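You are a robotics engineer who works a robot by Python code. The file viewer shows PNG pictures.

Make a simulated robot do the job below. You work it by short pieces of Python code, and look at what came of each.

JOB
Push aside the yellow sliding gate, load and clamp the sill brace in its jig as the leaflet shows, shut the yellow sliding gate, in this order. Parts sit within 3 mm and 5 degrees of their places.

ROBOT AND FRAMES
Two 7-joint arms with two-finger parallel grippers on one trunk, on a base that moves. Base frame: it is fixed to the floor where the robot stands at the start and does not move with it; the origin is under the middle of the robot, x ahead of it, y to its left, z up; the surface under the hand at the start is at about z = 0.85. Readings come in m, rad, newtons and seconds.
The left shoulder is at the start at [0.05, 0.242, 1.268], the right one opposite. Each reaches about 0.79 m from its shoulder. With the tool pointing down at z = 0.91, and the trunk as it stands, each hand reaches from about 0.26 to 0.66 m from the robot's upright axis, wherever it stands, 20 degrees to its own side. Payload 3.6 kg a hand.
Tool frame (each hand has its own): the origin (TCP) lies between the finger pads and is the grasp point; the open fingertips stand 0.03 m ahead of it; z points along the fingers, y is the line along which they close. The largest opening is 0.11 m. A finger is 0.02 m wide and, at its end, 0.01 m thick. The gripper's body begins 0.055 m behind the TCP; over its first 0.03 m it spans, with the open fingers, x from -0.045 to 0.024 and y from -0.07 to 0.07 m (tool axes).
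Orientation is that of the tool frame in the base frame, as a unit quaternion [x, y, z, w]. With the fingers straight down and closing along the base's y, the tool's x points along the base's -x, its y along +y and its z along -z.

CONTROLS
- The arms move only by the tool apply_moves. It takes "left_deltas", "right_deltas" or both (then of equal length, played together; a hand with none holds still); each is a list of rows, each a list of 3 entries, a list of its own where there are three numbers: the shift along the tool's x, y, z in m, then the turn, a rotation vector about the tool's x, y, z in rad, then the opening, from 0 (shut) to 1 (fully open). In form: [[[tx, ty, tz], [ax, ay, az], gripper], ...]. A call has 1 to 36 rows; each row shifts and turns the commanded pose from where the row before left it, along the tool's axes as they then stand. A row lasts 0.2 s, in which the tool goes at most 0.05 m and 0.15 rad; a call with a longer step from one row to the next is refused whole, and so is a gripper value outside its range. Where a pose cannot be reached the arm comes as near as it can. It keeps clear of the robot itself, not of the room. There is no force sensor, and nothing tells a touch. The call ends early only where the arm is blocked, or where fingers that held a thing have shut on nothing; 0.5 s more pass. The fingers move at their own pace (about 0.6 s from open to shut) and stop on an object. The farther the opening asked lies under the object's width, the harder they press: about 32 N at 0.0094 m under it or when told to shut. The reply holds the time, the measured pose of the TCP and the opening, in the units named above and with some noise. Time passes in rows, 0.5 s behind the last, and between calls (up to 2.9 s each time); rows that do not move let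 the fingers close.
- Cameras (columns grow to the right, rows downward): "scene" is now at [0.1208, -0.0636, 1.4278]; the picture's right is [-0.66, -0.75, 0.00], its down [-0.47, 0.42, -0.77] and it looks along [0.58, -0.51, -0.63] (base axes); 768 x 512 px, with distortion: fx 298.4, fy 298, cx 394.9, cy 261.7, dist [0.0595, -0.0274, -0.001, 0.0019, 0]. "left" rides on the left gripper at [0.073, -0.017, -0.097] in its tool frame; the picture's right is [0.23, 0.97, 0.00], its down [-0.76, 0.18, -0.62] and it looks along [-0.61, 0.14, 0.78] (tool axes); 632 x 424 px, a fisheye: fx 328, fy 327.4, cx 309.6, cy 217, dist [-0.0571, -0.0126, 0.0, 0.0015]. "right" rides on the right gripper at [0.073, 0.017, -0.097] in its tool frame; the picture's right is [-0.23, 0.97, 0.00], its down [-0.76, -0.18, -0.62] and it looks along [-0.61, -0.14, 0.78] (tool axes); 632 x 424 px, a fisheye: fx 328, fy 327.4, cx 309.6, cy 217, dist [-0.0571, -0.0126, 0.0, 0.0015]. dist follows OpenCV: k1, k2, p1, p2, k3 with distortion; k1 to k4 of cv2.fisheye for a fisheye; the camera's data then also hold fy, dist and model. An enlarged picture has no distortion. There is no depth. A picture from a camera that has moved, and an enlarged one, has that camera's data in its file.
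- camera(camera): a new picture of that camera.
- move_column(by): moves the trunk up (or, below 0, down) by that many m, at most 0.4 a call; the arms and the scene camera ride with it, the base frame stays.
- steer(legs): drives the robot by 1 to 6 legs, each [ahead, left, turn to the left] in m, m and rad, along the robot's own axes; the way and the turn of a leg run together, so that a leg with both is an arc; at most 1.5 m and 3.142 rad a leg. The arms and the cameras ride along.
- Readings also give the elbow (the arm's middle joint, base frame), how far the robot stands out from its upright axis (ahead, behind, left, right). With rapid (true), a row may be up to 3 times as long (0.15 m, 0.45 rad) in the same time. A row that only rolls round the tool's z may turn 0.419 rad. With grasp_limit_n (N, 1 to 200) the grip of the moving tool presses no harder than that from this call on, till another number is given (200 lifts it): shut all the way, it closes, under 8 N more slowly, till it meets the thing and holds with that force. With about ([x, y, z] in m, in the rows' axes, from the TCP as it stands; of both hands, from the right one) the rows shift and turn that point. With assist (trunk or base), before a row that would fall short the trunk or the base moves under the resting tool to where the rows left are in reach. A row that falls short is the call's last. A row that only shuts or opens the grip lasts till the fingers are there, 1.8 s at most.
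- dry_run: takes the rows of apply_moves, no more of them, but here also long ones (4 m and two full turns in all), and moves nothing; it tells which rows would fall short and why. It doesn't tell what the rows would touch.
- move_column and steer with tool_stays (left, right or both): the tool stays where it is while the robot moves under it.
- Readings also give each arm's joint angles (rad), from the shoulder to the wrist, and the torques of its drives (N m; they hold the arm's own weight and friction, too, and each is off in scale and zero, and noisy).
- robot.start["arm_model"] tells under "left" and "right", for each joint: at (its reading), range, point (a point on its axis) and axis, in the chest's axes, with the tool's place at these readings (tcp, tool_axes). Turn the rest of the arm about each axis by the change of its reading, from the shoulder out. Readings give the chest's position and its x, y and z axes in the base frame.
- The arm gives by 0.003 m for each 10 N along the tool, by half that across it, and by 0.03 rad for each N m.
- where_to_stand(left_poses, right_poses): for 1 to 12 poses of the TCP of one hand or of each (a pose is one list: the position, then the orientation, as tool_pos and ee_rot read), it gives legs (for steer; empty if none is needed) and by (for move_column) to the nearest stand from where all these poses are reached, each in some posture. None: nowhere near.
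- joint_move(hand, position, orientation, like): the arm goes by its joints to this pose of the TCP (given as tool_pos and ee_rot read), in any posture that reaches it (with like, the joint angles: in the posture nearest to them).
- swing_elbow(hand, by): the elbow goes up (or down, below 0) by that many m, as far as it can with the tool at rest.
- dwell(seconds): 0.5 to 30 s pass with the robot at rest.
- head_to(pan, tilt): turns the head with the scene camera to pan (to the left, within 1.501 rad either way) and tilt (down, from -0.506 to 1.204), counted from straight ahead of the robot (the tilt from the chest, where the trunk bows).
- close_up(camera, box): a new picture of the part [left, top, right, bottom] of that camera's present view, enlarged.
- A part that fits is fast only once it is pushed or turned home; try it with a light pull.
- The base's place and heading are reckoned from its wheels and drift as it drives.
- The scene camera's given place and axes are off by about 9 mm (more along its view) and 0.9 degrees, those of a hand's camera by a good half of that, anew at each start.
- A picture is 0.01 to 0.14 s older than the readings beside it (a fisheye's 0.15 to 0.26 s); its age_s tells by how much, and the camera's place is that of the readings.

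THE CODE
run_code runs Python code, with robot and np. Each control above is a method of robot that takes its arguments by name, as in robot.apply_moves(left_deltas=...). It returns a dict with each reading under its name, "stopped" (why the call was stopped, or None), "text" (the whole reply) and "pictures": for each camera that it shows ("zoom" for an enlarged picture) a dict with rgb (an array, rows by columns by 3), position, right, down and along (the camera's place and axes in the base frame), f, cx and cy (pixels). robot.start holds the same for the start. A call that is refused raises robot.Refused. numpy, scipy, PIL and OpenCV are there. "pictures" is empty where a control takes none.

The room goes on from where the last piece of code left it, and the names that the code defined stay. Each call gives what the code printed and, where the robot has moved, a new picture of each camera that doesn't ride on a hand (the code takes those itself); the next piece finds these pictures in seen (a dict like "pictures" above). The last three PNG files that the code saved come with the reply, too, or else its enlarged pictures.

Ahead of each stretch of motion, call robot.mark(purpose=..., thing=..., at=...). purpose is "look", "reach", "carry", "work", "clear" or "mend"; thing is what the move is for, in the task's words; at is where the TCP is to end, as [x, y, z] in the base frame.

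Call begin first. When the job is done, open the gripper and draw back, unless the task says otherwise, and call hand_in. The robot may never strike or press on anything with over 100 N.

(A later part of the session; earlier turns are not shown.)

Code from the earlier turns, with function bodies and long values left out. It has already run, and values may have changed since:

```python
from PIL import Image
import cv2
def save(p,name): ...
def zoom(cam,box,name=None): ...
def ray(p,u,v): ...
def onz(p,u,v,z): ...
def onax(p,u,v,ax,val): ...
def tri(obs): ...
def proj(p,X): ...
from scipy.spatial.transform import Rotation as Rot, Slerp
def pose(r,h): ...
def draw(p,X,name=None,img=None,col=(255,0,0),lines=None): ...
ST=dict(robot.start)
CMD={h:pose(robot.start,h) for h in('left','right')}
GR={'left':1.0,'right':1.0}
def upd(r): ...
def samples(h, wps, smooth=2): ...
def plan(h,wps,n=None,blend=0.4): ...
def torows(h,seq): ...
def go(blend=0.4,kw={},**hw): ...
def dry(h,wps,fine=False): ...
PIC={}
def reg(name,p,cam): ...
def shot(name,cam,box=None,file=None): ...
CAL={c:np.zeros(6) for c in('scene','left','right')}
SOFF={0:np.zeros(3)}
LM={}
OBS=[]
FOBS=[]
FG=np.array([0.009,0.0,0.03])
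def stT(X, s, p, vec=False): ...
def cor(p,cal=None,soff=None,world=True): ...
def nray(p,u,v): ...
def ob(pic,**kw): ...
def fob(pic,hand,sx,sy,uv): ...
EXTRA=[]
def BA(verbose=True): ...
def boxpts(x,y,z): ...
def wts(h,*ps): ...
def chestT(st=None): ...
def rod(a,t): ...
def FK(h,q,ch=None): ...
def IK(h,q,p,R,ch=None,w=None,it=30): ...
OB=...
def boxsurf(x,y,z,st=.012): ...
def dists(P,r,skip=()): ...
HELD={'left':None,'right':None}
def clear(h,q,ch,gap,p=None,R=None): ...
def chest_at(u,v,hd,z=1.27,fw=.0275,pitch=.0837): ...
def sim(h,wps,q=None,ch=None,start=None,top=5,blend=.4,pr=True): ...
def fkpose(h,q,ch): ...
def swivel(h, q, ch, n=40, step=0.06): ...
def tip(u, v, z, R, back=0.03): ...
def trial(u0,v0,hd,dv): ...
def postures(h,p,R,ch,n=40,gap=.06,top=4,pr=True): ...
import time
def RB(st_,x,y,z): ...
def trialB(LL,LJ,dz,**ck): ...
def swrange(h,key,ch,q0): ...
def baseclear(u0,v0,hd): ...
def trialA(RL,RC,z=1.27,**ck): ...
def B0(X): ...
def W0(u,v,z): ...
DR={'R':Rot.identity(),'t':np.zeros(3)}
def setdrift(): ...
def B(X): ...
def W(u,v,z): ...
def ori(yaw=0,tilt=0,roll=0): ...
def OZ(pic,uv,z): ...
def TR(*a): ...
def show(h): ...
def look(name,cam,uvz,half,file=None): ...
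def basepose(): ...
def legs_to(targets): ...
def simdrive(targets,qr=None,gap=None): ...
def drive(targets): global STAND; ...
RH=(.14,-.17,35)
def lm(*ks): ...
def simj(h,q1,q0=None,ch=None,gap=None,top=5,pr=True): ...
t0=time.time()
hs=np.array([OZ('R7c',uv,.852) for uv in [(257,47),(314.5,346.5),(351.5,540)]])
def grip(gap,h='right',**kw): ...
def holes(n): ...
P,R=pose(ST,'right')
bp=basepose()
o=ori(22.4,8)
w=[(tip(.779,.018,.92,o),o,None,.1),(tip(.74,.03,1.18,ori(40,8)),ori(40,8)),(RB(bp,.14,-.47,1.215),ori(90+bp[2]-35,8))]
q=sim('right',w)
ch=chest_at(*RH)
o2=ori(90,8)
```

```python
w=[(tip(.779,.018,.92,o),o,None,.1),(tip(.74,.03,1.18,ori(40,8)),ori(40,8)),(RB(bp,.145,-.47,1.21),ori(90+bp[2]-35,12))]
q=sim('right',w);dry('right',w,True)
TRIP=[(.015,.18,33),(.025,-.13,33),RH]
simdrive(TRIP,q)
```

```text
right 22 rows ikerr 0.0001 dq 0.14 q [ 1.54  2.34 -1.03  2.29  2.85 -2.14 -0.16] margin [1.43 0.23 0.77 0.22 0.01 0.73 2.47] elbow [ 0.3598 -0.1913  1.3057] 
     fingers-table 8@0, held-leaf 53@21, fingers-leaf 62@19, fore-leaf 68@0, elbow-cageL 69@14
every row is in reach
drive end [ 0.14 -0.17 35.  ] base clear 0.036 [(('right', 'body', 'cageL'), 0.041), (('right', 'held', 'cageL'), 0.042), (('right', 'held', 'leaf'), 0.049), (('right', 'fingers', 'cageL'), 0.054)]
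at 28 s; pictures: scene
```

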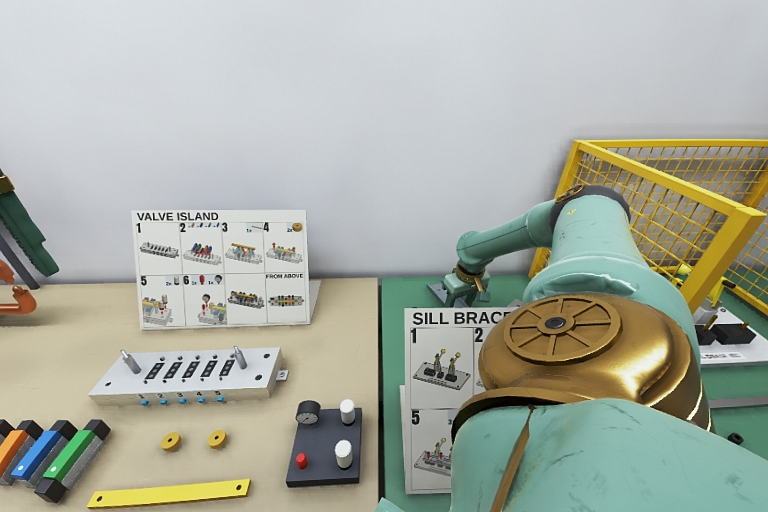

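```python
robot.mark(purpose='carry',thing='sill brace channel',at=tip(.648,-.538,.90,o2).tolist())
r=go(right=w)
holes('R10');simdrive(TRIP)
```

```text
STOPPED stopped in row 5 (right hand): the held thing left the tool; the commanded pose is now the measured one clock: 29.0
left_tool_pos: [0.4606, 0.4547, 1.3093]
left_ee_rot: [-0.368, 0.93, 0.0, 0.0]
left_finger_gap: 0.1101
left_joint angles: [2.169, -0.119, -1.581, 0.939, 2.861, -2.276, 1.936]
left_joint torques: [11.66, 2.88, 5.47, -2.73, -0.09, 0.18, 0.1]
left_elbow: [0.193, 0.5275, 1.4222]
right_tool_pos: [0.7515, -0.1665, 0.9621]
right_ee_rot: [-0.086, 0.994, 0.004, 0.07]
right_finger_gap: 0.0404
right_joint angles: [1.243, 1.778, -1.691, 1.353, 2.063, -1.103, 0.407]
right_joint torques: [2.72, 6.13, 5.05, -1.65, 0.02, 0.13, 0.04]
right_elbow: [0.4723, -0.2131, 1.2808]
right joints allow a turn about the tool's z of: [2.618, -3.491]
trunk travel left (down, up): [-0.384, 0.379]
robot x, y, heading: [0.0841, 0.1847, 0.753]
stands out: [0.518, 0.281, 0.301, 0.769]
chest position: [0.102, 0.2018, 1.2697]
chest axes: [[0.7277, 0.6808, -0.0829], [-0.6832, 0.7302, -0.0001], [0.0605, 0.0567, 0.9966]]
head pan, tilt: [-1.051, 0.6]
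stopped in row 5 (right hand): the held thing left the tool; the commanded pose is now the measured one
right uvz [0.7698 0.0177 0.9621] tip [0.7737 0.0193 0.9324] err mm [ 258.8  -47.3 -247.9] rot err [-0.0726  0.0247 -1.5401] gap 0.0404 elbow [ 0.5098 -0.0943  1.2808] 
  q [1.243, 1.778, -1.691, 1.353, 2.063, -1.103, 0.407] tau [2.72, 6.13, 5.05, -1.65, 0.02, 0.13, 0.04] chest [0.051  0.2201 1.2697] t 29.0
drive end [ 0.14 -0.17 35.  ] base clear 0.036 [(('right', 'fore', 'cageL'), -0.068), (('right', 'wrist', 'cageL'), -0.06), (('right', 'flange', 'cageL'), -0.051), (('right', 'cam', 'cageL'), -0.035)]
at 29 s; pictures: scene, a.png
```

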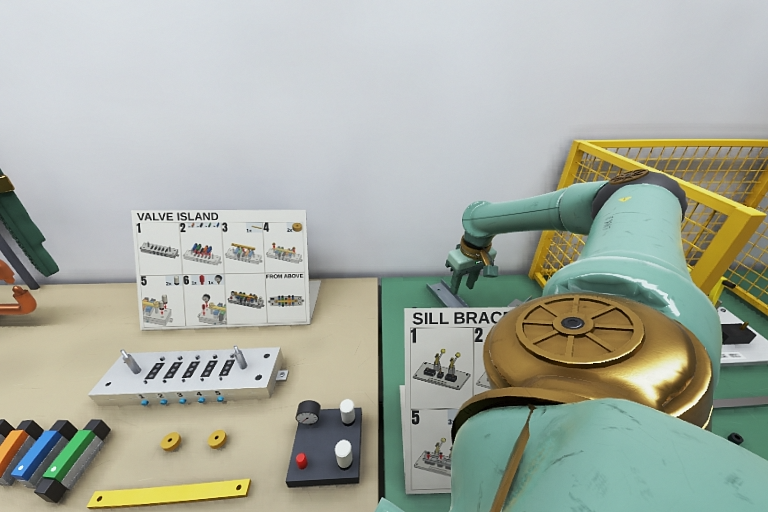

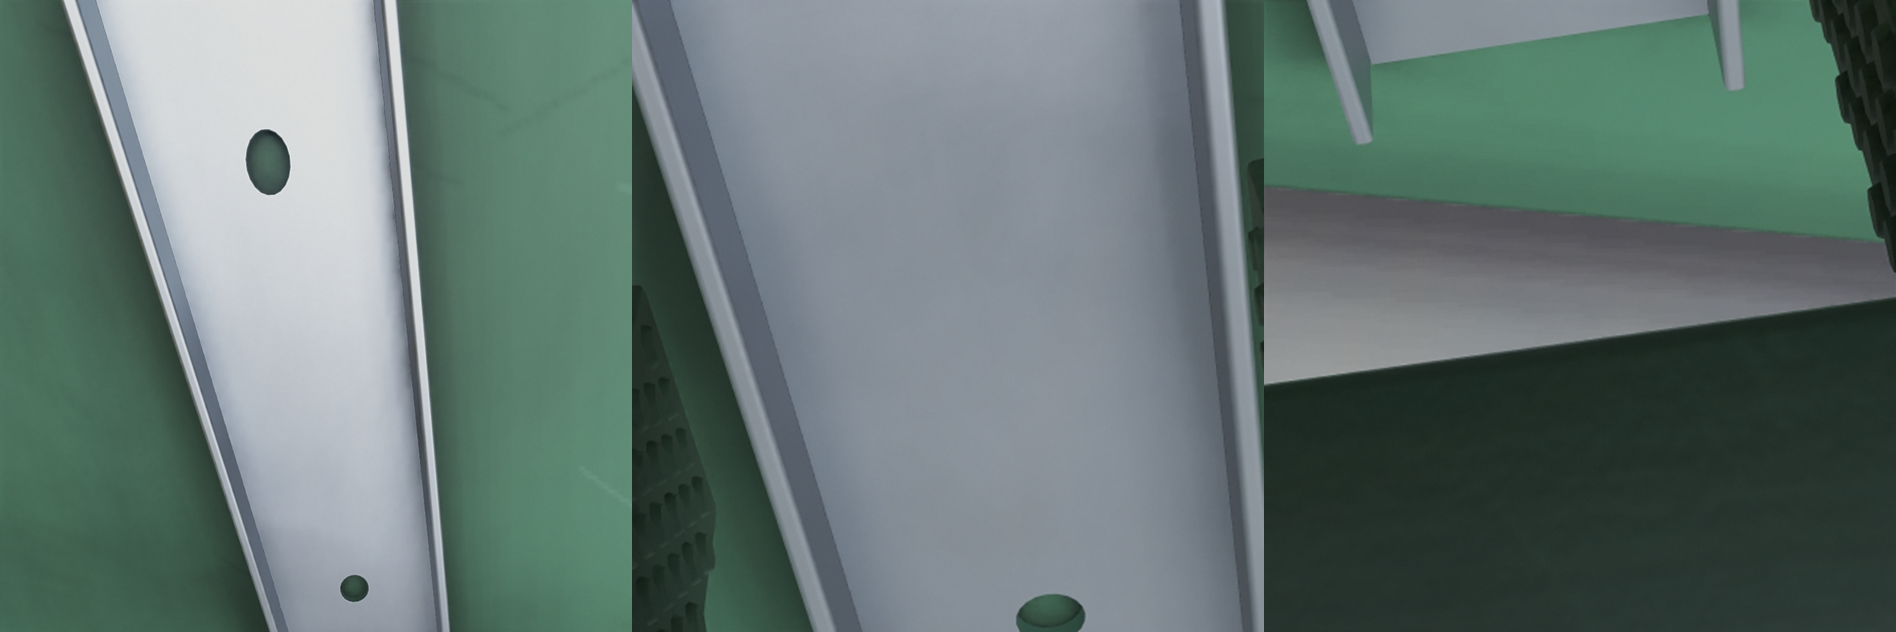

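```python
HELD_CH=HELD['right'];HELD['right']=None
print('before grip',OZ('R8w',(228.5,125),.852),OZ('R8a',(310.5,335),.852),OZ('R8',(346.5,274.5),.852))
print('gripped',OZ('R9N',(239.5,121),.852),OZ('R9M',(338,346),.852),OZ('R9F',(319,312),.852))
print('now',OZ('R10N',(268,162),.852),OZ('R10N',(354,588),.852),OZ('R10M',(419,617),.852))
shot('R10','right',file='a.png');look('S10','scene',(.78,.018,.92),64,'b.png')
im=np.clip(PIC['R8a']['rgb'].astype(float)*2.5,0,255).astype(np.uint8);Image.fromarray(im).save('c.png')
for z in(.860,.8665,.872):
    print(z,[np.round((OZ('R8a',uv,z)-OZ('R8a',(310.5,335),.852))@[-np.sin(.391),np.cos(.391),0],4) for uv in[(97,335),(112,335),(491,335),(507,335)]])
print([np.round((OZ('R8a',uv,.852)-OZ('R8a',(310.5,335),.852))@[-np.sin(.391),np.cos(.391),0],4) for uv in[(145,335),(474,335)]])
```

```text
before grip [ 0.6952 -0.0186  0.852 ] [0.7832 0.0175 0.852 ] [0.8704 0.0531 0.852 ]
gripped [ 0.6926 -0.0176  0.852 ] [0.7822 0.0192 0.852 ] [0.8714 0.0559 0.852 ]
now [ 0.6923 -0.0194  0.852 ] [0.785  0.0197 0.852 ] [0.8776 0.0589 0.852 ]
0.86 [np.float64(-0.0292), np.float64(-0.0271), np.float64(0.0264), np.float64(0.0287)]
0.8665 [np.float64(-0.0268), np.float64(-0.0248), np.float64(0.0255), np.float64(0.0277)]
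0.872 [np.float64(-0.0248), np.float64(-0.0229), np.float64(0.0248), np.float64(0.0268)]
[np.float64(-0.025), np.float64(0.0249)]
at 29 s; pictures: a.png, b.png, c.png
```

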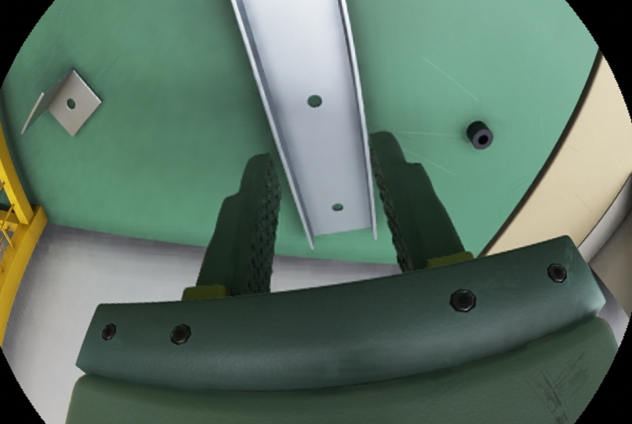

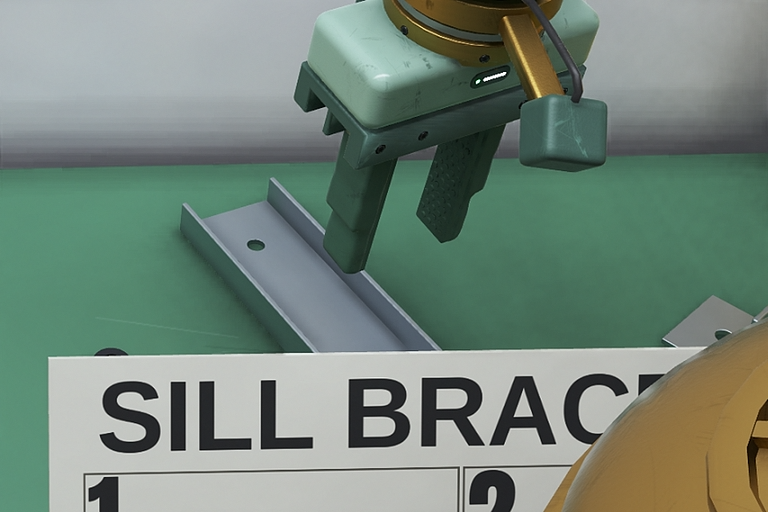

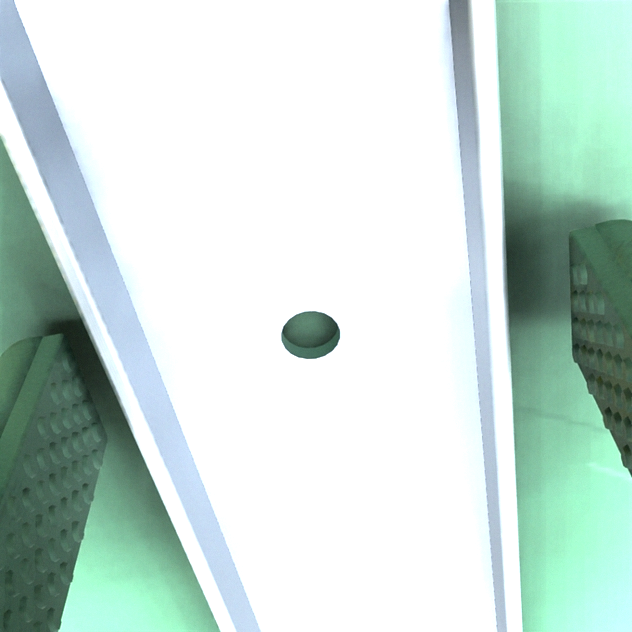

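```python
r=robot.camera(camera='right');print(r.keys());print(r['text'])
print(PIC['R10']['position'],PIC['R10N']['position'],r['pictures']['right']['position'],PIC['R10']['age_s'],PIC['R10N']['age_s'])
print([OZ('R10',uv,.852) for uv in[(314.5,101),(337.5,207.5),(71,104)]],OZ('R10',(483,139),.861))
def intool(pic,uv,z):
    P,R=pose(PIC[pic]['st'],'right');return R.inv().apply(onz(cor(pic,world=False),*uv,z)-P)
print('before grip',intool('R8w',(228.5,125),.852),intool('R8a',(310.5,335),.852),intool('R8',(346.5,274.5),.852))
print('gripped',intool('R9N',(239.5,121),.854),intool('R9M',(338,346),.854),intool('R9F',(319,312),.854))
rows=torows('right',plan('right',[(CMD['right'][0]+[0,0,.1],CMD['right'][1],None,.1)]));print([x[2] for x in rows])
```

```text
dict_keys(['stopped', 'text', 'taken', 'pictures'])
taken
[ 0.6646 -0.1655  1.0475] [ 0.6646 -0.1655  1.0475] [ 0.6646 -0.1655  1.0475] 0.202 0.202
[array([0.785 , 0.0194, 0.852 ]), array([0.8777, 0.0584, 0.852 ]), array([ 0.7998, -0.1712,  0.852 ])] [0.7779 0.1462 0.861 ]
before grip [ 0.0921 -0.0014  0.0211] [-0.0022 -0.0019  0.034 ] [-0.0955 -0.0024  0.0468]
gripped [ 0.0929 -0.0015  0.0195] [-0.0014 -0.0019  0.0326] [-0.0953 -0.0022  0.0457]
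[0.36363636363636354, 0.36363636363636354, 0.36363636363636354, 0.36363636363636354, 0.36363636363636354, 0.36363636363636354, 0.36363636363636354]
at 29 s; pictures: none, as the robot has not moved
```

```python
def go(blend=0.4,kw={},hold=1,**hw):
    n=max(len(plan(h,w,blend=blend)) for h,w in hw.items())
    seqs={h:plan(h,w,n,blend) for h,w in hw.items()};seqs={h:s+[s[-1]]*hold for h,s in seqs.items()};n+=hold
    for i in range(0,n,36):
        r=upd(robot.apply_moves(**{h+'_deltas':[[a,b,round(g,4)] for a,b,g in torows(h,s[i:i+36])] for h,s in seqs.items()},**kw))
        for h,s in seqs.items():
            e=s[i:i+36][-1];CMD[h]=(e[0],e[1]);GR[h]=e[2]
        if r['stopped']:
            print('STOPPED',r['stopped'])
            for h in seqs: show(h);CMD[h]=pose(ST,h)
            return r
    for h in hw: show(h)
    return r
def grip(gap,h='right',n=4,**kw):
    r=upd(robot.apply_moves(**{h+'_deltas':[[[0,0,0],[0,0,0],round(gap/.11,4)]]*n},**kw));GR[h]=gap/.11;print('stopped',r['stopped']);show(h);return r
for p_ in('R8a','R8w','R8'): OBS[:]=[x for x in OBS if x[0]!=p_]
BA(False);setdrift()
o=ori(22.4,6)
w=[(tip(.780,.0175,.90,o),o,.072,.06),(tip(.781,.0178,.872,o),o,.072,.08)]
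robot.mark(purpose='mend',thing='sill brace channel',at=tip(.781,.0178,.8535,o).tolist())
r=go(right=w,hold=2)
holes('R11');shot('R11','right',file='b.png')
```

```text
rms 0.6284130111808309 worst [('R6a', ('right', 1, 1), 2.3, np.float64(0.9)), ('S4l', 'leafTR', 1.7, np.float64(2.0)), ('Rf1', ('right', -1, -1), 1.7, np.float64(0.6)), ('Rf1', ('right', 1, -1), 1.6, np.float64(0.6)), ('Rz1', 'boltFR', 1.5, np.float64(2.0)), ('Sf', ('right', -1, -1), 1.4, np.float64(1.0))]
right uvz [0.7814 0.0166 0.901 ] tip [0.7843 0.0179 0.8712] err mm [ 3.3 -0.  -0.8] rot err [0.0037 0.0016 0.0029] gap 0.0715 elbow [ 0.5326 -0.0574  1.2564] 
  q [1.166, 1.616, -1.819, 1.145, 2.211, -0.956, 0.248] tau [4.67, 8.54, 4.19, -1.79, -0.13, 0.1, 0.1] chest [0.0521 0.2201 1.2696] t 30.9
at 31 s; pictures: scene, a.png, b.png
```

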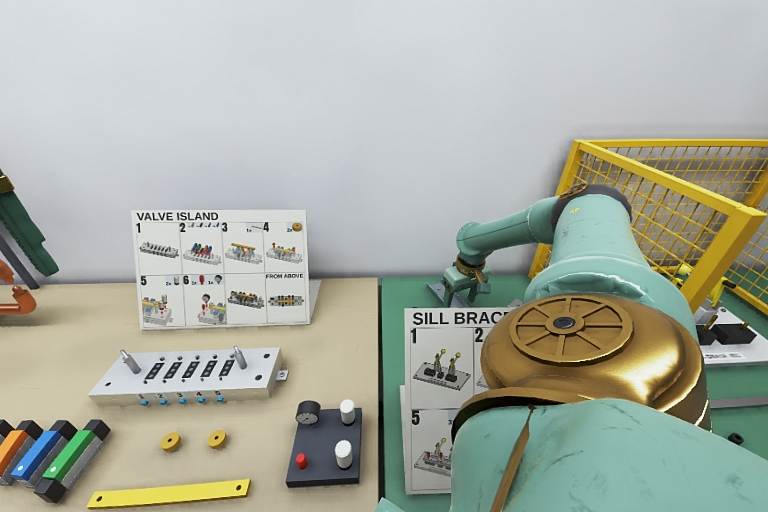

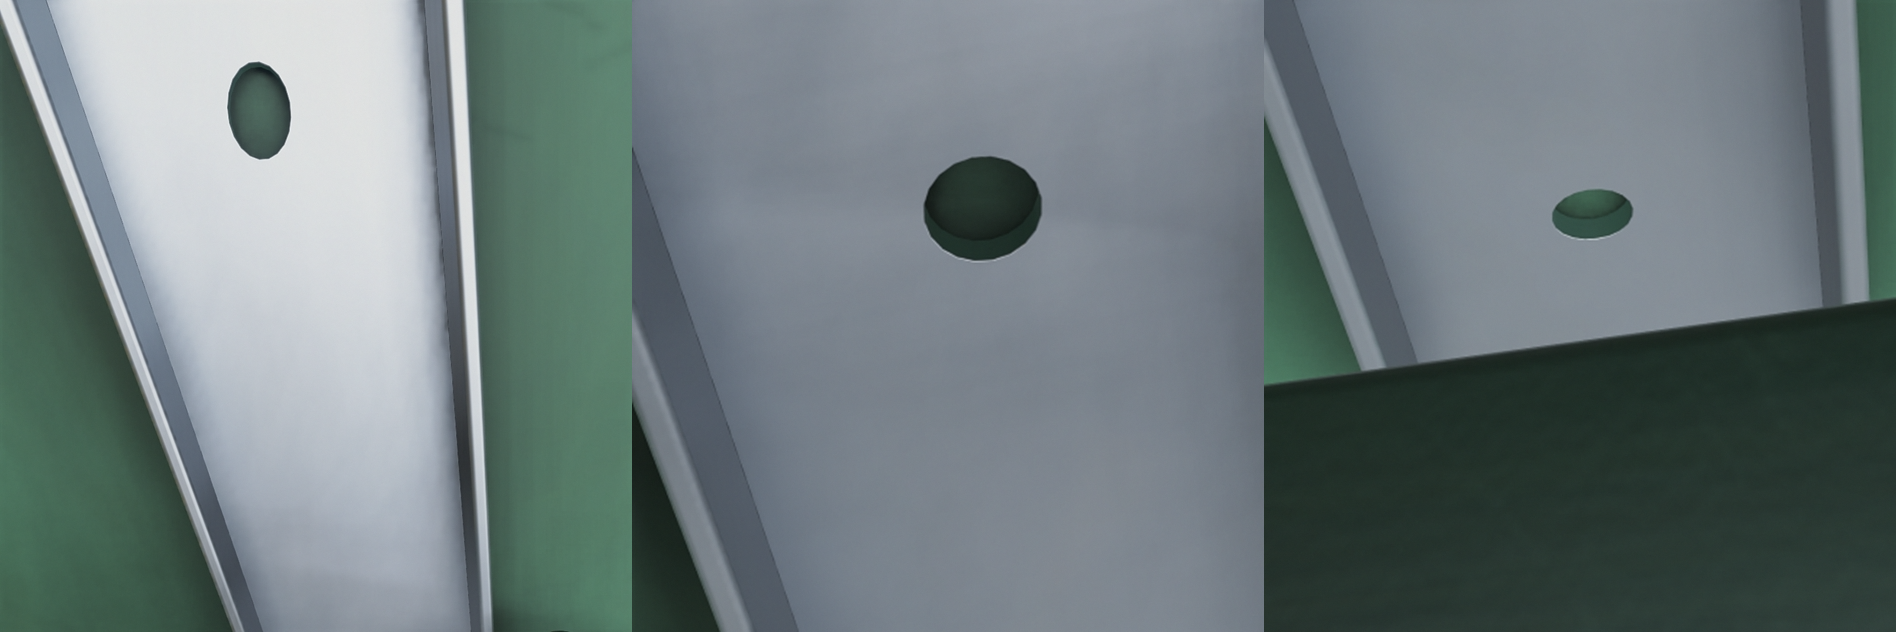

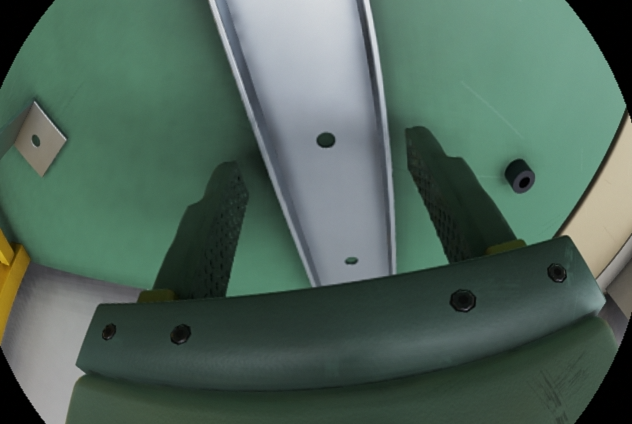

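```python
def tray(pic,uv):
    P,R=pose(PIC[pic]['st'],'right');o_,d=ray(cor(pic,world=False),*uv);return R.inv().apply(o_-P),R.inv().apply(d)
def chan3(n,a,b,c):
    rs=[tray(n+k,uv) for k,uv in zip('NMF',(a,b,c))];D=np.array([r[1] for r in rs])
    s=np.linalg.svd(np.c_[D[0],-2*D[1],D[2]])[2][-1];s*=np.sign(s[0]);X=D*s[:,None];X*=.1904/np.linalg.norm(X[0]-X[2]);X+=rs[0][0]
    print(n,X,'tilt',np.degrees(np.arctan2(X[2,2]-X[0,2],X[0,0]-X[2,0])));return X
X=chan3('R11',(259,110.5),(351,208.5),(328.5,214));chan3('R9',(239.5,121),(338,346),(319,312))
P,R=pose(ST,'right');print(B(P+R.apply(X)));print(B(CMD['right'][0]+CMD['right'][1].apply(X)))
print(OZ('R11',(35.5,140.5),.8525),OZ('R11',(524,182),.861))
for n in('R7','R8','R9M','R10','R11'):
    s=PIC[n]['st'];P,R=pose(s,'right');t,M=chestT(s);print(n,R.inv().apply(PIC[n]['position']-P),'tcp in chest',M.T@(P-t),FK('right',s['right_joint angles'],(np.zeros(3),np.eye(3)))[0],s['robot x, y, heading'],s['chest position'],s['left_tool_pos'])
```

```text
R11 [[ 0.097   0.0012  0.0377]
 [ 0.0023  0.0013  0.0481]
 [-0.0923  0.0014  0.0584]] tilt 6.258712635940645
R9 [[ 0.0928 -0.0016  0.0194]
 [-0.0014 -0.0019  0.0329]
 [-0.0957 -0.0022  0.0465]] tilt 8.198862472860595
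[[ 0.6955 -0.0176  0.8534]
 [ 0.7833  0.019   0.853 ]
 [ 0.8712  0.0556  0.8525]]
[[ 0.6921 -0.0175  0.8542]
 [ 0.7801  0.0189  0.8538]
 [ 0.8681  0.0552  0.8534]]
[ 0.7964 -0.1621  0.8525] [0.7777 0.1393 0.861 ]
R7 [ 0.0745  0.0169 -0.0963] tcp in chest [ 0.2239 -0.7081 -0.132 ] [ 0.2241 -0.7062 -0.1302] [0.0841, 0.1847, 0.753] [0.1036, 0.2035, 1.2712] [0.4615, 0.4548, 1.3087]
R8 [ 0.073   0.0159 -0.0978] tcp in chest [ 0.2542 -0.7188 -0.3656] [ 0.2538 -0.7176 -0.3636] [0.0841, 0.1847, 0.753] [0.1038, 0.2036, 1.2712] [0.4616, 0.4548, 1.3087]
R9M [ 0.074   0.014  -0.0974] tcp in chest [ 0.2568 -0.7162 -0.3635] [ 0.2541 -0.7168 -0.3638] [0.0841, 0.1847, 0.753] [0.1022, 0.2019, 1.2697] [0.4608, 0.4548, 1.3092]
R10 [ 0.0727  0.0155 -0.0966] tcp in chest [ 0.2474 -0.7127 -0.2881] [ 0.2468 -0.713  -0.288 ] [0.0841, 0.1847, 0.753] [0.102, 0.2018, 1.2697] [0.4606, 0.4547, 1.3093]
R11 [ 0.074   0.0153 -0.0967] tcp in chest [ 0.2576 -0.7223 -0.3481] [ 0.2547 -0.7214 -0.3479] [0.0841, 0.1847, 0.753] [0.1027, 0.2018, 1.2696] [0.4613, 0.4548, 1.3091]
at 31 s; pictures: none, as the robot has not moved
```

```python
for n in 'L0 L3a R0 R1 R2 R3 R4a R6 R7 R8 R9M R10 R11'.split():
    p=PIC[n];h=p['cam'];s=p['st'];P,R=pose(s,h);M=np.array([p['right'],p['down'],p['along']]).T
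    print(n,p['position'],P,R.inv().apply(p['position']-P)*1000,(R.inv()*Rot.from_matrix(M)).as_rotvec())
print(PIC['R8']['along'],PIC['R9M']['along'],PIC['R3']['along'],PIC['R4a']['along'],PIC['L0']['along'],PIC['L3a']['along'])
```

```text
L0 [ 0.3901 -0.0781  1.4075] [ 0.4625 -0.0612  1.3102] [ 72.4 -16.9 -97.3] [-0.5676 -0.4513  1.2878]
L3a [ 0.3908 -0.0774  1.4071] [ 0.4631 -0.0606  1.3092] [ 72.3 -16.8 -97.9] [-0.5669 -0.4478  1.287 ]
R0 [ 0.2726 -0.4451  1.3777] [ 0.3459 -0.4609  1.2809] [ 73.4935  15.8    -96.6532] [-0.4805 -0.6032  1.7228]
R1 [ 0.2275 -0.3064  1.2703] [ 0.3283 -0.3498  1.2138] [ 74.0829  16.3445 -97.3706] [-0.4791 -0.6046  1.7235]
R2 [ 0.2535 -0.3174  1.2101] [ 0.3543 -0.3587  1.154 ] [ 73.7159  15.7937 -96.5922] [-0.4794 -0.5997  1.7238]
R3 [ 0.1229 -0.8235  1.1958] [ 0.2287 -0.868   1.1536] [ 72.9168  15.5261 -96.9371] [-0.4801 -0.6032  1.724 ]
R4a [ 0.1231 -0.8234  1.1959] [ 0.2287 -0.868   1.1536] [ 72.6853  15.5179 -96.9838] [-0.4791 -0.6018  1.7248]
R6 [ 0.3382 -0.1951  1.2836] [ 0.4334 -0.1967  1.2037] [ 74.8939  15.9017 -97.9166] [-0.479  -0.6006  1.7235]
R7 [ 0.6534 -0.165   1.2057] [ 0.7422 -0.1687  1.1208] [ 74.4785  16.9    -96.3041] [-0.4784 -0.6007  1.7241]
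R8 [ 0.6704 -0.1661  0.9723] [ 0.7575 -0.169   0.8854] [ 73.0454  15.8746 -97.7691] [-0.4787 -0.6025  1.7237]
R9M [ 0.6684 -0.1661  0.9723] [ 0.7563 -0.167   0.8861] [ 74.0315  14.0066 -97.3695] [-0.4771 -0.6002  1.7245]
R10 [ 0.6646 -0.1655  1.0475] [ 0.7515 -0.1665  0.9621] [ 72.6545  15.5368 -96.5697] [-0.4774 -0.6046  1.726 ]
R11 [ 0.6773 -0.168   0.9895] [ 0.7623 -0.1701  0.901 ] [ 73.9997  15.3481 -96.6961] [-0.4754 -0.6015  1.7238]
[ 0.7211 -0.0339 -0.692 ] [ 0.7207 -0.0336 -0.6924] [ 0.8658 -0.3775 -0.3283] [ 0.8651 -0.3784 -0.3292] [ 0.6077  0.141  -0.7816] [ 0.6053  0.1429 -0.7831]
at 31 s; pictures: none, as the robot has not moved
```

```python
from scipy.sparse import lil_matrix
def camM(p):
    u_,_,vt=np.linalg.svd(np.array([p['right'],p['down'],p['along']]).T);return u_@vt
NOM={}
for h in('left','right'):
    ps={p['st']['clock']:p for p in PIC.values() if p['cam']==h}.values()
    NOM[h]=(np.array([.073,.0168*(1 if h=='right' else -1),-.097]),Rot.concatenate([pose(p['st'],h)[1].inv()*Rot.from_matrix(camM(p)) for p in ps]).mean())
TC={'left':np.zeros(6),'right':np.zeros(6),'scene':CAL['scene'].copy()};NU={};PRI={}
def key(p,c=None): return (c or p['cam'],p['st']['clock'])
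def prior(p,c=None):
    k=key(p,c)
    if k not in PRI or (PRI[k][3]==0 and p['cam']==k[0]):
        if k[0]=='scene': PRI[k]=(np.array(p['position']),Rot.from_matrix(camM(p)),p,1)
        else:
            P,R=pose(p['st'],k[0])
            if p['cam']==k[0]:
                R2=Rot.from_matrix(camM(p))*NOM[k[0]][1].inv();R=Rot.concatenate([R,R2]).mean();P=(P+p['position']-R.apply(NOM[k[0]][0]))/2
            PRI[k]=(P,R,p,int(p['cam']==k[0]))
        NU.setdefault(k,np.zeros(6))
    return k
def body(k,nu,so):
    P,R,p,_=PRI[k];s=so[p['stand']];Rz=rod([0,0,1],s[2]);c=np.array(list(p['st']['robot x, y, heading'][:2])+[0.])
    return Rz@(P+nu[k][:3]-c)+c+[s[0],s[1],0],Rz@cv2.Rodrigues(nu[k][3:])[0]@R.as_matrix()
def mount(c,tc=None):
    x=(tc or TC)[c]
    if c=='scene': return x[:3],cv2.Rodrigues(x[3:])[0]
    M=NOM[c][1].as_matrix();return NOM[c][0]+M@x[:3],M@cv2.Rodrigues(x[3:])[0]
def cor(p,world=True):
    p=PIC[p] if isinstance(p,str) else p;t,M=mount(p['cam'])
    if world: P,R=body(prior(p),NU,SOFF);t,M=P+R@t,R@M
    return dict(p,position=t,right=M[:,0],down=M[:,1],along=M[:,2])
def tray(pic,uv): return ray(cor(pic,False),*uv)
def BA(verbose=False):
    names=[k for k in dict.fromkeys(o[1] for o in OBS) if len({key(PIC[o[0]]) for o in OBS if o[1]==k})>1]
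    for k in names:
        if k not in LM: LM[k]=tri([(cor(o[0]),*o[2]) for o in OBS if o[1]==k])[0]
    obs=[o for o in OBS if o[1] in names]
    ks=list(dict.fromkeys([prior(PIC[o[0]]) for o in obs]+[k for o in FOBS if PIC[o[0]]['cam']!=o[1] for k in(prior(PIC[o[0]]),prior(PIC[o[0]],o[1]))]))
    blocks=[('tc',c,TC[c]) for c in TC]+[('fg',0,FG)]+[('so',s,SOFF[s]) for s in SOFF]+[('nu',k,NU[k]) for k in ks]+[('lm',k,LM[k]) for k in names]
    ix={};n=0
    for a,b,v in blocks: ix[a,b]=slice(n,n+len(v));n+=len(v)
    def un(x):
        D={a:{} for a in('tc','fg','so','nu','lm')}
        for (a,b),s in ix.items(): D[a][b]=x[s]
        return D
    def res(x,lab=None,dep=None):
        D=un(x);out=[];Bd={k:body(k,D['nu'],D['so']) for k in ks};Mt={c:mount(c,D['tc']) for c in TC};fg=D['fg'][0]
        def add(e,d):
            out.append(e)
            if dep is not None: dep.append((len(e),d))
        def rr(p,Xb,d,s0,name,dd):
            t,M=Mt[p['cam']];c=M.T@(Xb-t);n_=np.linalg.norm(c);e=(c/n_-d)/np.sqrt((1.3/p['f'])**2+(s0/n_)**2);add(e,dd+[('tc',p['cam'])])
            if lab is not None: lab.append((name,round(float(np.linalg.norm(e)),1),round(float(np.linalg.norm(c/n_-d)*n_*1000),1)))
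        for pic,k,uv,d in obs:
            p=PIC[pic];P,R=Bd[key(p)];rr(p,R.T@(D['lm'][k]-P),d,.0003,(pic,k),[('lm',k),('nu',key(p)),('so',p['stand'])])
        for pic,h,sx,sy,d in FOBS:
            p=PIC[pic];X=np.array([sx*fg[0],sy*(p['st'][h+'_finger_gap']/2+fg[1]),fg[2]]);dd=[('fg',0)]
            if p['cam']!=h:
                P,R=Bd[key(p,h)];P2,R2=Bd[key(p)];X=R2.T@(P+R@X-P2);dd+=[('nu',key(p)),('nu',key(p,h))]
            rr(p,X,d,.00025,(pic,sx,sy),dd)
        for c in TC: add(D['tc'][c]/((1 if c=='scene' else .6)*np.array([.005,.005,.008,.012,.012,.012])),[('tc',c)])
        add((fg-[.0095,.0005,.03])/[.0007,.0007,.0007],[('fg',0)])
        for s in SOFF: add(D['so'][s]/(.015 if s else 1e-5),[('so',s)])
        for k in ks: add(D['nu'][k]/[.0008,.0008,.0008,.0013,.0013,.0013],[('nu',k)])
        for f in EXTRA: add(np.atleast_1d(f(D['lm'])),[('lm',k) for k in names])
        return np.concatenate(out)
    x=np.concatenate([v for _,_,v in blocks]).astype(float)
    for it in range(5):
        r0=res(x)
        if it in(0,2): J=np.array([(res(x+1e-6*e)-r0)/1e-6 for e in np.eye(n)]).T
        w=1/np.sqrt(1+(r0/2)**2);H=J.T@(J*w[:,None]);x=x-np.linalg.solve(H,J.T@(w*r0))
    D=un(x);TC.update(D['tc']);FG[:]=D['fg'][0];SOFF.update(D['so']);NU.update(D['nu']);LM.update(D['lm']);lab=[];res(x,lab)
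    global SD;SD=un(np.sqrt(np.diag(np.linalg.inv(H))))
    print('rms %.2f'%np.sqrt(np.mean([l[1]**2 for l in lab])),sorted(lab,key=lambda l:-l[1])[:5])
    if verbose:
        for c in TC: print(c,TC[c]*1000,np.round(SD['tc'][c]*1000,1))
        print(FG,SOFF,'nu rms',np.sqrt(np.mean(np.array([NU[k] for k in ks])**2,0)))
    setdrift()
def resync():
    P,R=body(('right',ST['clock']),NU,SOFF);P=DR['R'].inv().apply(P-DR['t']);R=DR['R'].inv()*Rot.from_matrix(R)
    print('true-cmd mm',np.round(B0(P-CMD['right'][0])*1000,1),'rot',B0((R*CMD['right'][1].inv()).as_rotvec()),'tip',B(P+R.apply([0,0,.03])));CMD['right']=(P,R)
ob('R11N',chN=(259,110.5));ob('R11M',chM=(351,208.5));ob('R11F',chF=(328.5,214));ob('R11',angAhole=(35.5,140.5),ringB=(524,182))
ob('R9N',chN=(239.5,121));ob('R9M',chM=(338,346));ob('R9F',chF=(319,312))
t0=time.time();BA(True);print(time.time()-t0);lm('chN','chM','chF','pinL','pinM','pinR','bMFR','ringB');resync()
X=chan3('R11',(259,110.5),(351,208.5),(328.5,214));chan3('R9',(239.5,121),(338,346),(319,312))
a=shot('R11a','right',[190,125,295,230]);b=shot('R11b','right',[360,95,465,200])
Image.fromarray(np.clip(np.hstack([a['rgb'],b['rgb']])*1.8,0,255).astype(np.uint8)).save('a.png')
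```

```text
rms 0.61 [(('R6a', 1, -1), 2.8, 0.9), (('R6a', -1, 1), 1.9, 0.6), (('S4l', 'leafTR'), 1.7, 1.6), (('R3b', 'padL'), 1.5, 1.1), (('S5j', 'labR'), 1.5, 1.7)]
left [ 3.1636  1.091  -0.4973 -2.8256 -2.197   0.8709] [0.4 0.6 0.8 2.4 1.9 1.5]
right [ -6.1337   2.4303   7.4535  -2.2931   4.3557 -12.9748] [0.3 0.5 0.8 1.8 1.7 1.3]
scene [  2.6361  -1.2151  -1.2346   6.4702  -7.3118 -17.8191] [1.  1.1 0.9 1.6 1.5 1.2]
[0.0095 0.001  0.03  ] {0: array([-0., -0.,  0.]), 1: array([ 0.0009,  0.0004, -0.0024]), 2: array([ 0.0007,  0.0006, -0.0031])} nu rms [0.0004 0.0003 0.0003 0.0004 0.0003 0.0004]
1.0732765197753906
chN [ 0.6937 -0.0187  0.8523]
chM [0.7818 0.0173 0.8523]
chF [0.8696 0.0532 0.8523]
pinL [ 0.6476 -0.4434  0.9194]
pinM [ 0.6483 -0.5387  0.9464]
pinR [ 0.6489 -0.6337  0.9193]
bMFR [ 0.6283 -0.554   0.8949]
ringB [0.7772 0.1382 0.861 ]
true-cmd mm [ 2.  -1.2 -1.1] rot [0.0027 0.0027 0.0024] tip [0.7824 0.0151 0.8709]
R11 [[ 0.0961  0.0022  0.0388]
 [ 0.0014  0.0022  0.0487]
 [-0.0933  0.0022  0.0587]] tilt 5.973675703660916
R9 [[ 0.092   0.0004  0.0211]
 [-0.0023  0.      0.0343]
 [-0.0966 -0.0004  0.0474]] tilt 7.934356163253814
at 31 s; pictures: a.png
```

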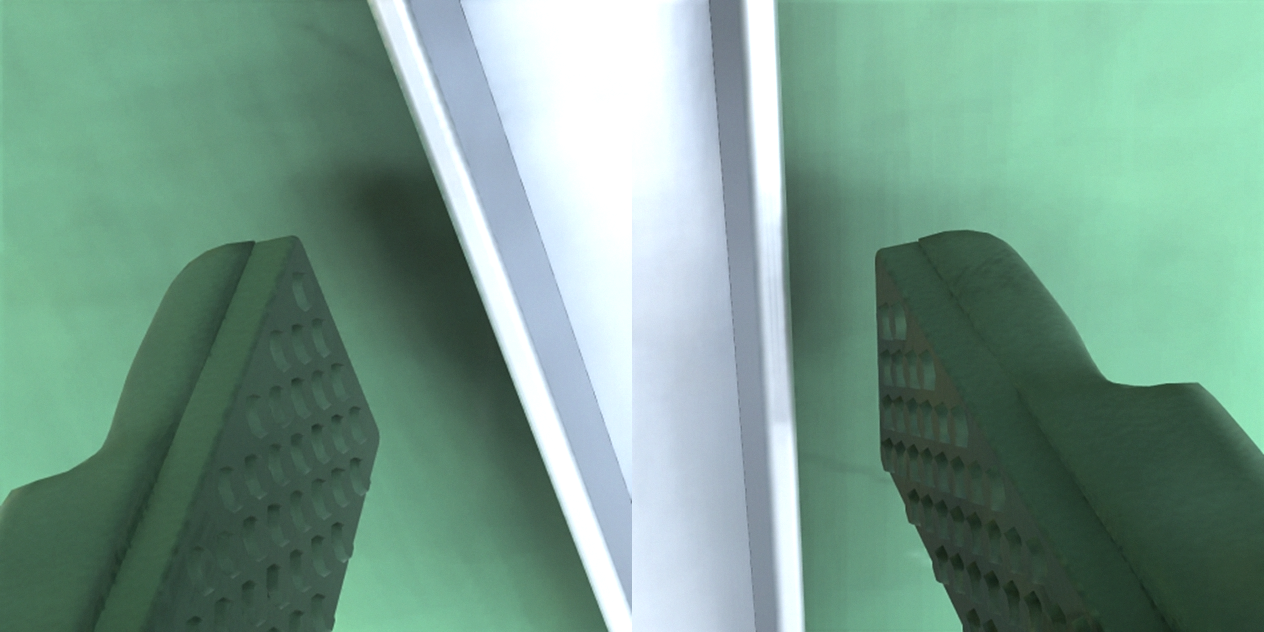

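```python
FOBS[:]=[f for f in FOBS if f[0]!='R6a']
fob('R11a','right',1,-1,(296,235));fob('R11a','right',-1,-1,(380,437));fob('R11b','right',1,1,(244,250));fob('R11b','right',-1,1,(250,463))
BA();resync()
o=ori(22.25,6);c=B0(LM['chM'])
r=go(right=[(tip(c[0],c[1],.8532,o),o,.072,.05)],hold=0)
r=grip(0,n=5)
holes('R12');shot('R12a','right',[220,90,420,230]);Image.fromarray(np.clip(PIC['R12a']['rgb']*1.6,0,255).astype(np.uint8)).save('b.png')
```

```text
rms 0.60 [(('R11b', -1, 1), 2.9, 0.8), (('S4l', 'leafTR'), 1.7, 1.6), (('R3b', 'padL'), 1.5, 1.1), (('S5j', 'labR'), 1.5, 1.7), (('S3j', 'bRBL'), 1.4, 1.2)]
true-cmd mm [ 0. -0.  0.] rot [ 0. -0. -0.] tip [0.7824 0.015  0.8709]
right uvz [0.7792 0.0172 0.8828] tip [0.7822 0.0184 0.853 ] err mm [ 0.2  1.1 -0.2] rot err [-0.0002 -0.0039 -0.0084] gap 0.0715 elbow [ 0.5346 -0.0489  1.2481] 
  q [1.133, 1.578, -1.847, 1.119, 2.229, -0.888, 0.229] tau [4.23, 8.44, 3.48, -2.71, 0.01, 0.16, 0.03] chest [0.0522 0.221  1.2696] t 32.2
stopped None
right uvz [0.7793 0.0174 0.8829] tip [0.7823 0.0187 0.8531] err mm [ 0.3  1.3 -0.1] rot err [ 0.0015 -0.0033 -0.0063] gap 0.0557 elbow [ 0.5346 -0.0489  1.2481] 
  q [1.133, 1.576, -1.847, 1.119, 2.229, -0.892, 0.229] tau [5.44, 9.73, 4.26, -2.34, 0.0, 0.06, 0.02] chest [0.0523 0.2211 1.2696] t 33.5
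at 34 s; pictures: scene, a.png, b.png
```

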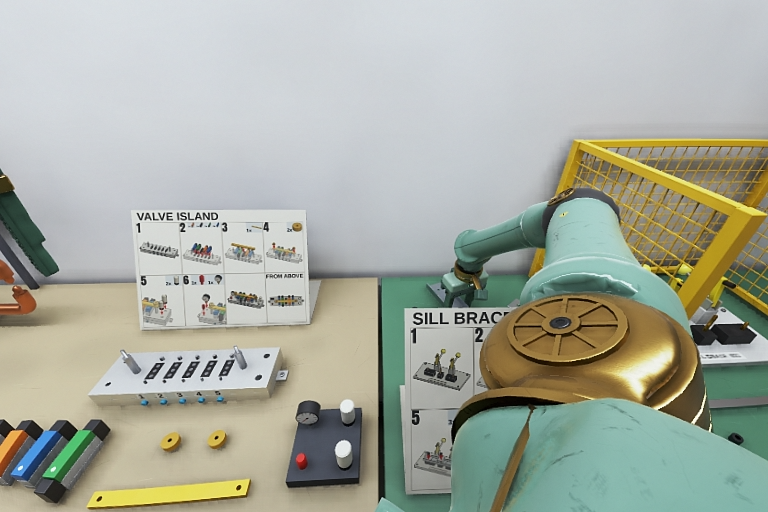

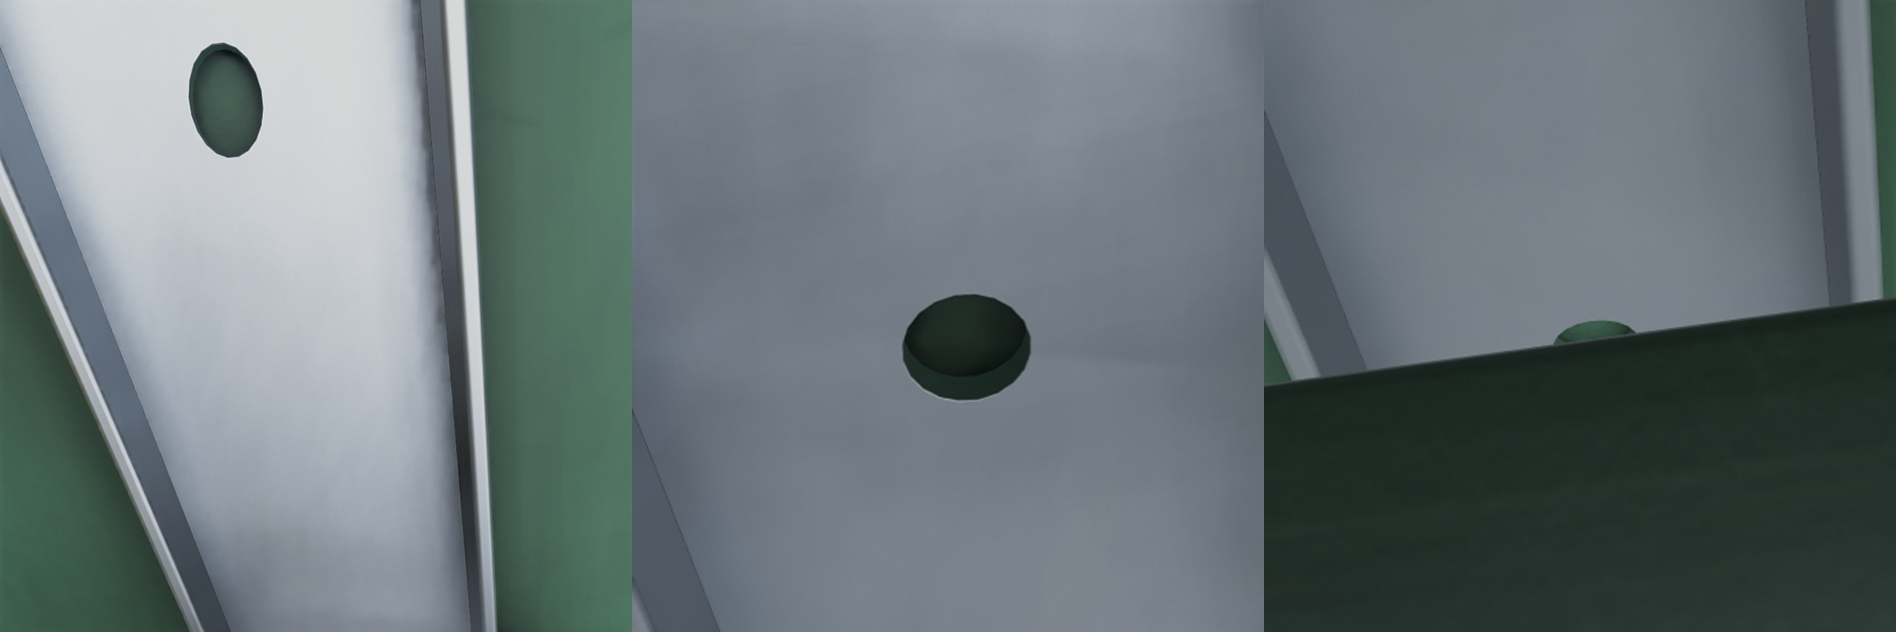

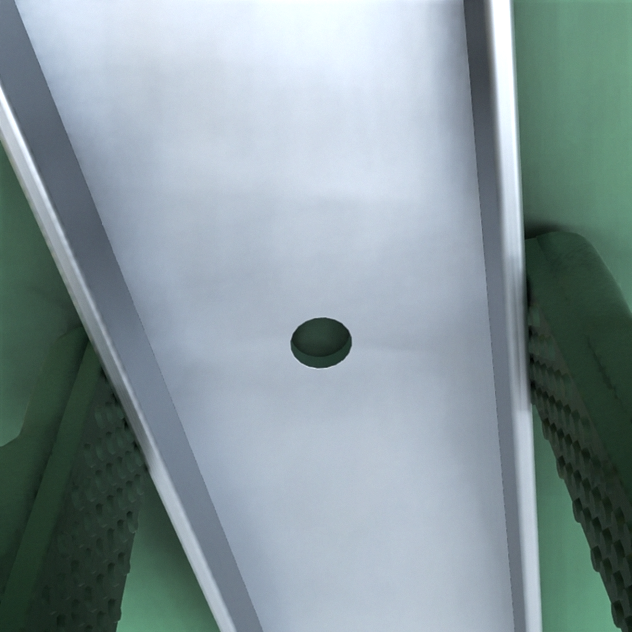

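```python
robot.mark(purpose='carry',thing='sill brace channel',at=tip(.648,-.538,.90,ori(90,6)).tolist())
r=go(right=[(CMD['right'][0]+[0,0,.007],CMD['right'][1],None,.015)],hold=2)
holes('R13')
```

```text
right uvz [0.779  0.017  0.8915] tip [0.7819 0.0182 0.8617] err mm [-0.   0.8  1.5] rot err [ 0.0009 -0.0014 -0.0063] gap 0.0557 elbow [ 0.5327 -0.0566  1.2522] 
  q [1.141, 1.597, -1.829, 1.141, 2.208, -0.915, 0.253] tau [5.66, 9.34, 5.0, -2.92, 0.06, 0.3, 0.04] chest [0.054  0.2218 1.2701] t 35.0
at 35 s; pictures: scene, a.png
```

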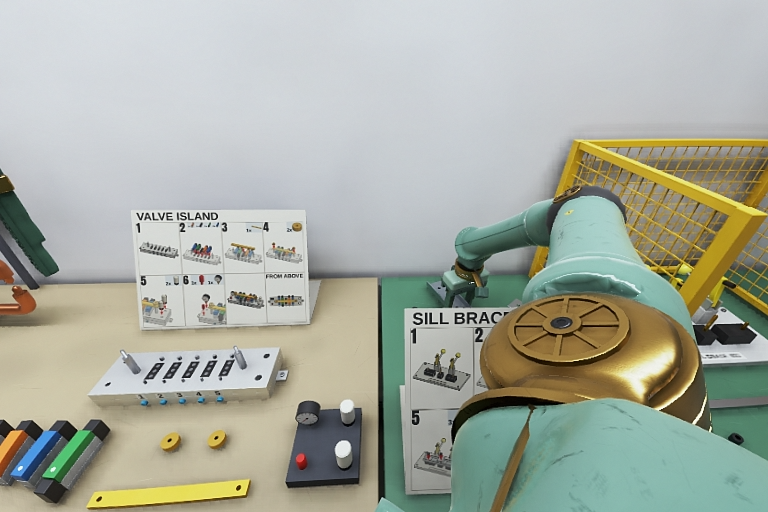

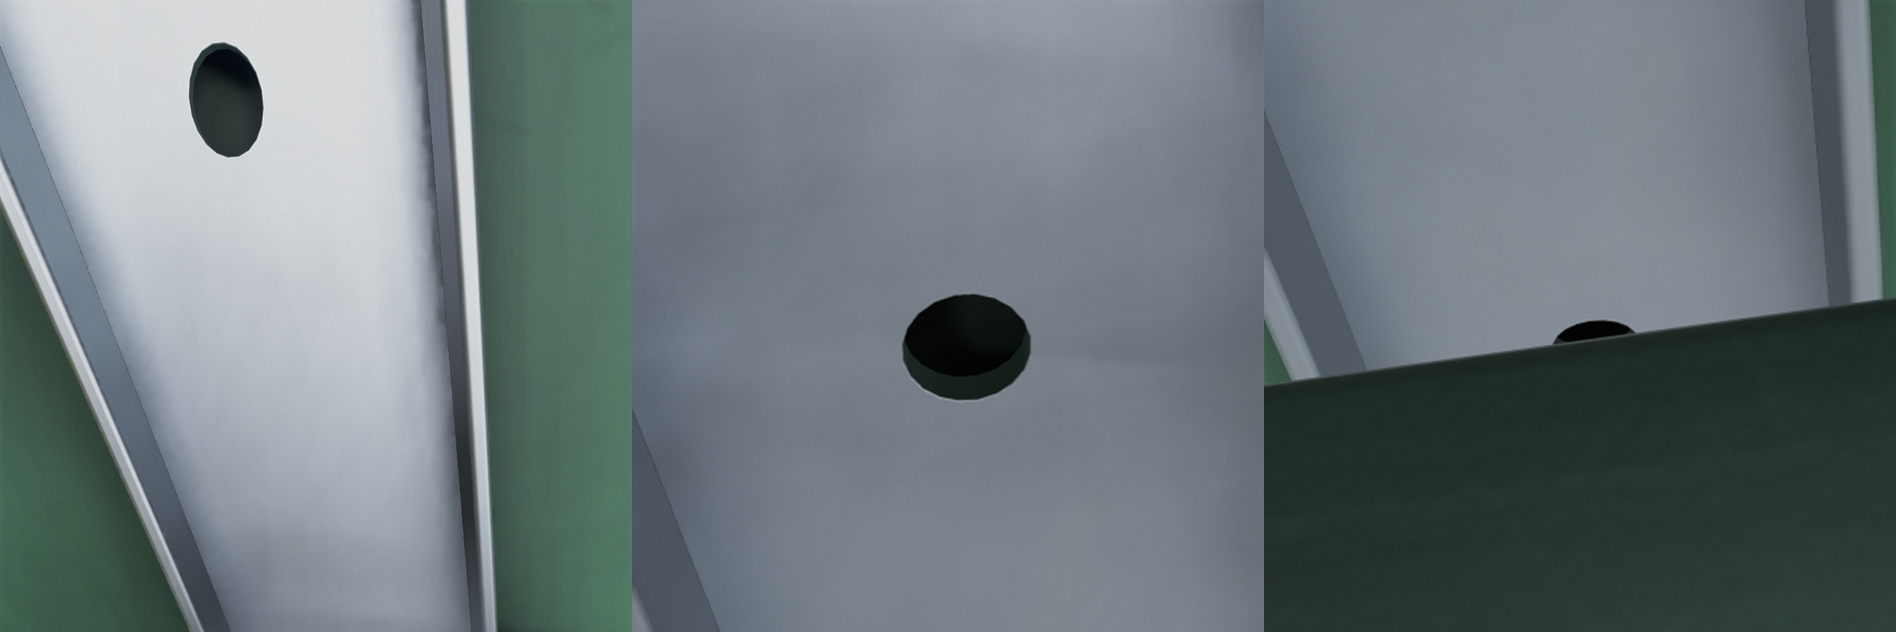

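```python
HELD['right']=Rot.from_euler('y',6,degrees=True).apply(boxsurf((-.125,.125),(-.028,.028),(-.014,.0035),.025))+[0,0,.03]
r=go(right=[(CMD['right'][0]+[0,0,.05],CMD['right'][1],None,.07)],hold=0)
shot('R14M','right',[270,110,370,210],'b.png')
if not r['stopped'] and ST['right_finger_gap']>.054:
    bp=basepose()
    w=[(tip(.74,.03,1.18,ori(40,6)),ori(40,6),None,.16),(RB(bp,.145,-.47,1.21),ori(90+bp[2]-35,11),None,.16)]
    q=sim('right',w,blend=.6)
    r=go(right=w,blend=.6,hold=0);holes('R15');simdrive(TRIP)
```

```text
right uvz [0.7787 0.0186 0.9409] tip [0.7816 0.0198 0.9111] err mm [-0.3  2.5  0.9] rot err [ 0.0009 -0.0014 -0.0063] gap 0.0557 elbow [ 0.5203 -0.0749  1.2715] 
  q [1.189, 1.702, -1.703, 1.248, 2.128, -1.086, 0.374] tau [4.63, 8.81, 6.31, -2.5, -0.01, 0.24, 0.04] chest [0.0541 0.2218 1.2701] t 36.8
right 21 rows ikerr 0.0002 dq 0.12 q [ 1.54  2.35 -1.03  2.31  2.85 -2.15 -0.15] margin [1.4  0.22 0.87 0.21 0.01 0.67 2.42] elbow [ 0.3585 -0.1915  1.3067] 
     held-leaf 53@20, fingers-leaf 62@19, elbow-cageL 63@13, fingers-table 65@0, upper-cageL 73@13
right uvz [0.5101 0.0649 1.2099] tip [0.5082 0.0701 1.1804] err mm [-0.3  2.6 -0.1] rot err [-0.0056 -0.007  -0.0019] gap 0.0557 elbow [ 0.3615 -0.1891  1.3033] 
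  q [1.559, 2.33, -1.025, 2.313, 2.862, -2.175, -0.103] tau [-2.72, 0.6, 5.57, -2.78, 0.28, 0.45, 0.1] chest [0.0538 0.2219 1.2697] t 41.4
drive end [ 0.14 -0.17 35.  ] base clear 0.036 [(('right', 'held', 'cageL'), 0.044), (('right', 'body', 'cageL'), 0.045), (('right', 'held', 'leaf'), 0.05), (('right', 'fingers', 'cageL'), 0.058)]
at 41 s; pictures: scene, b.png, a.png
```

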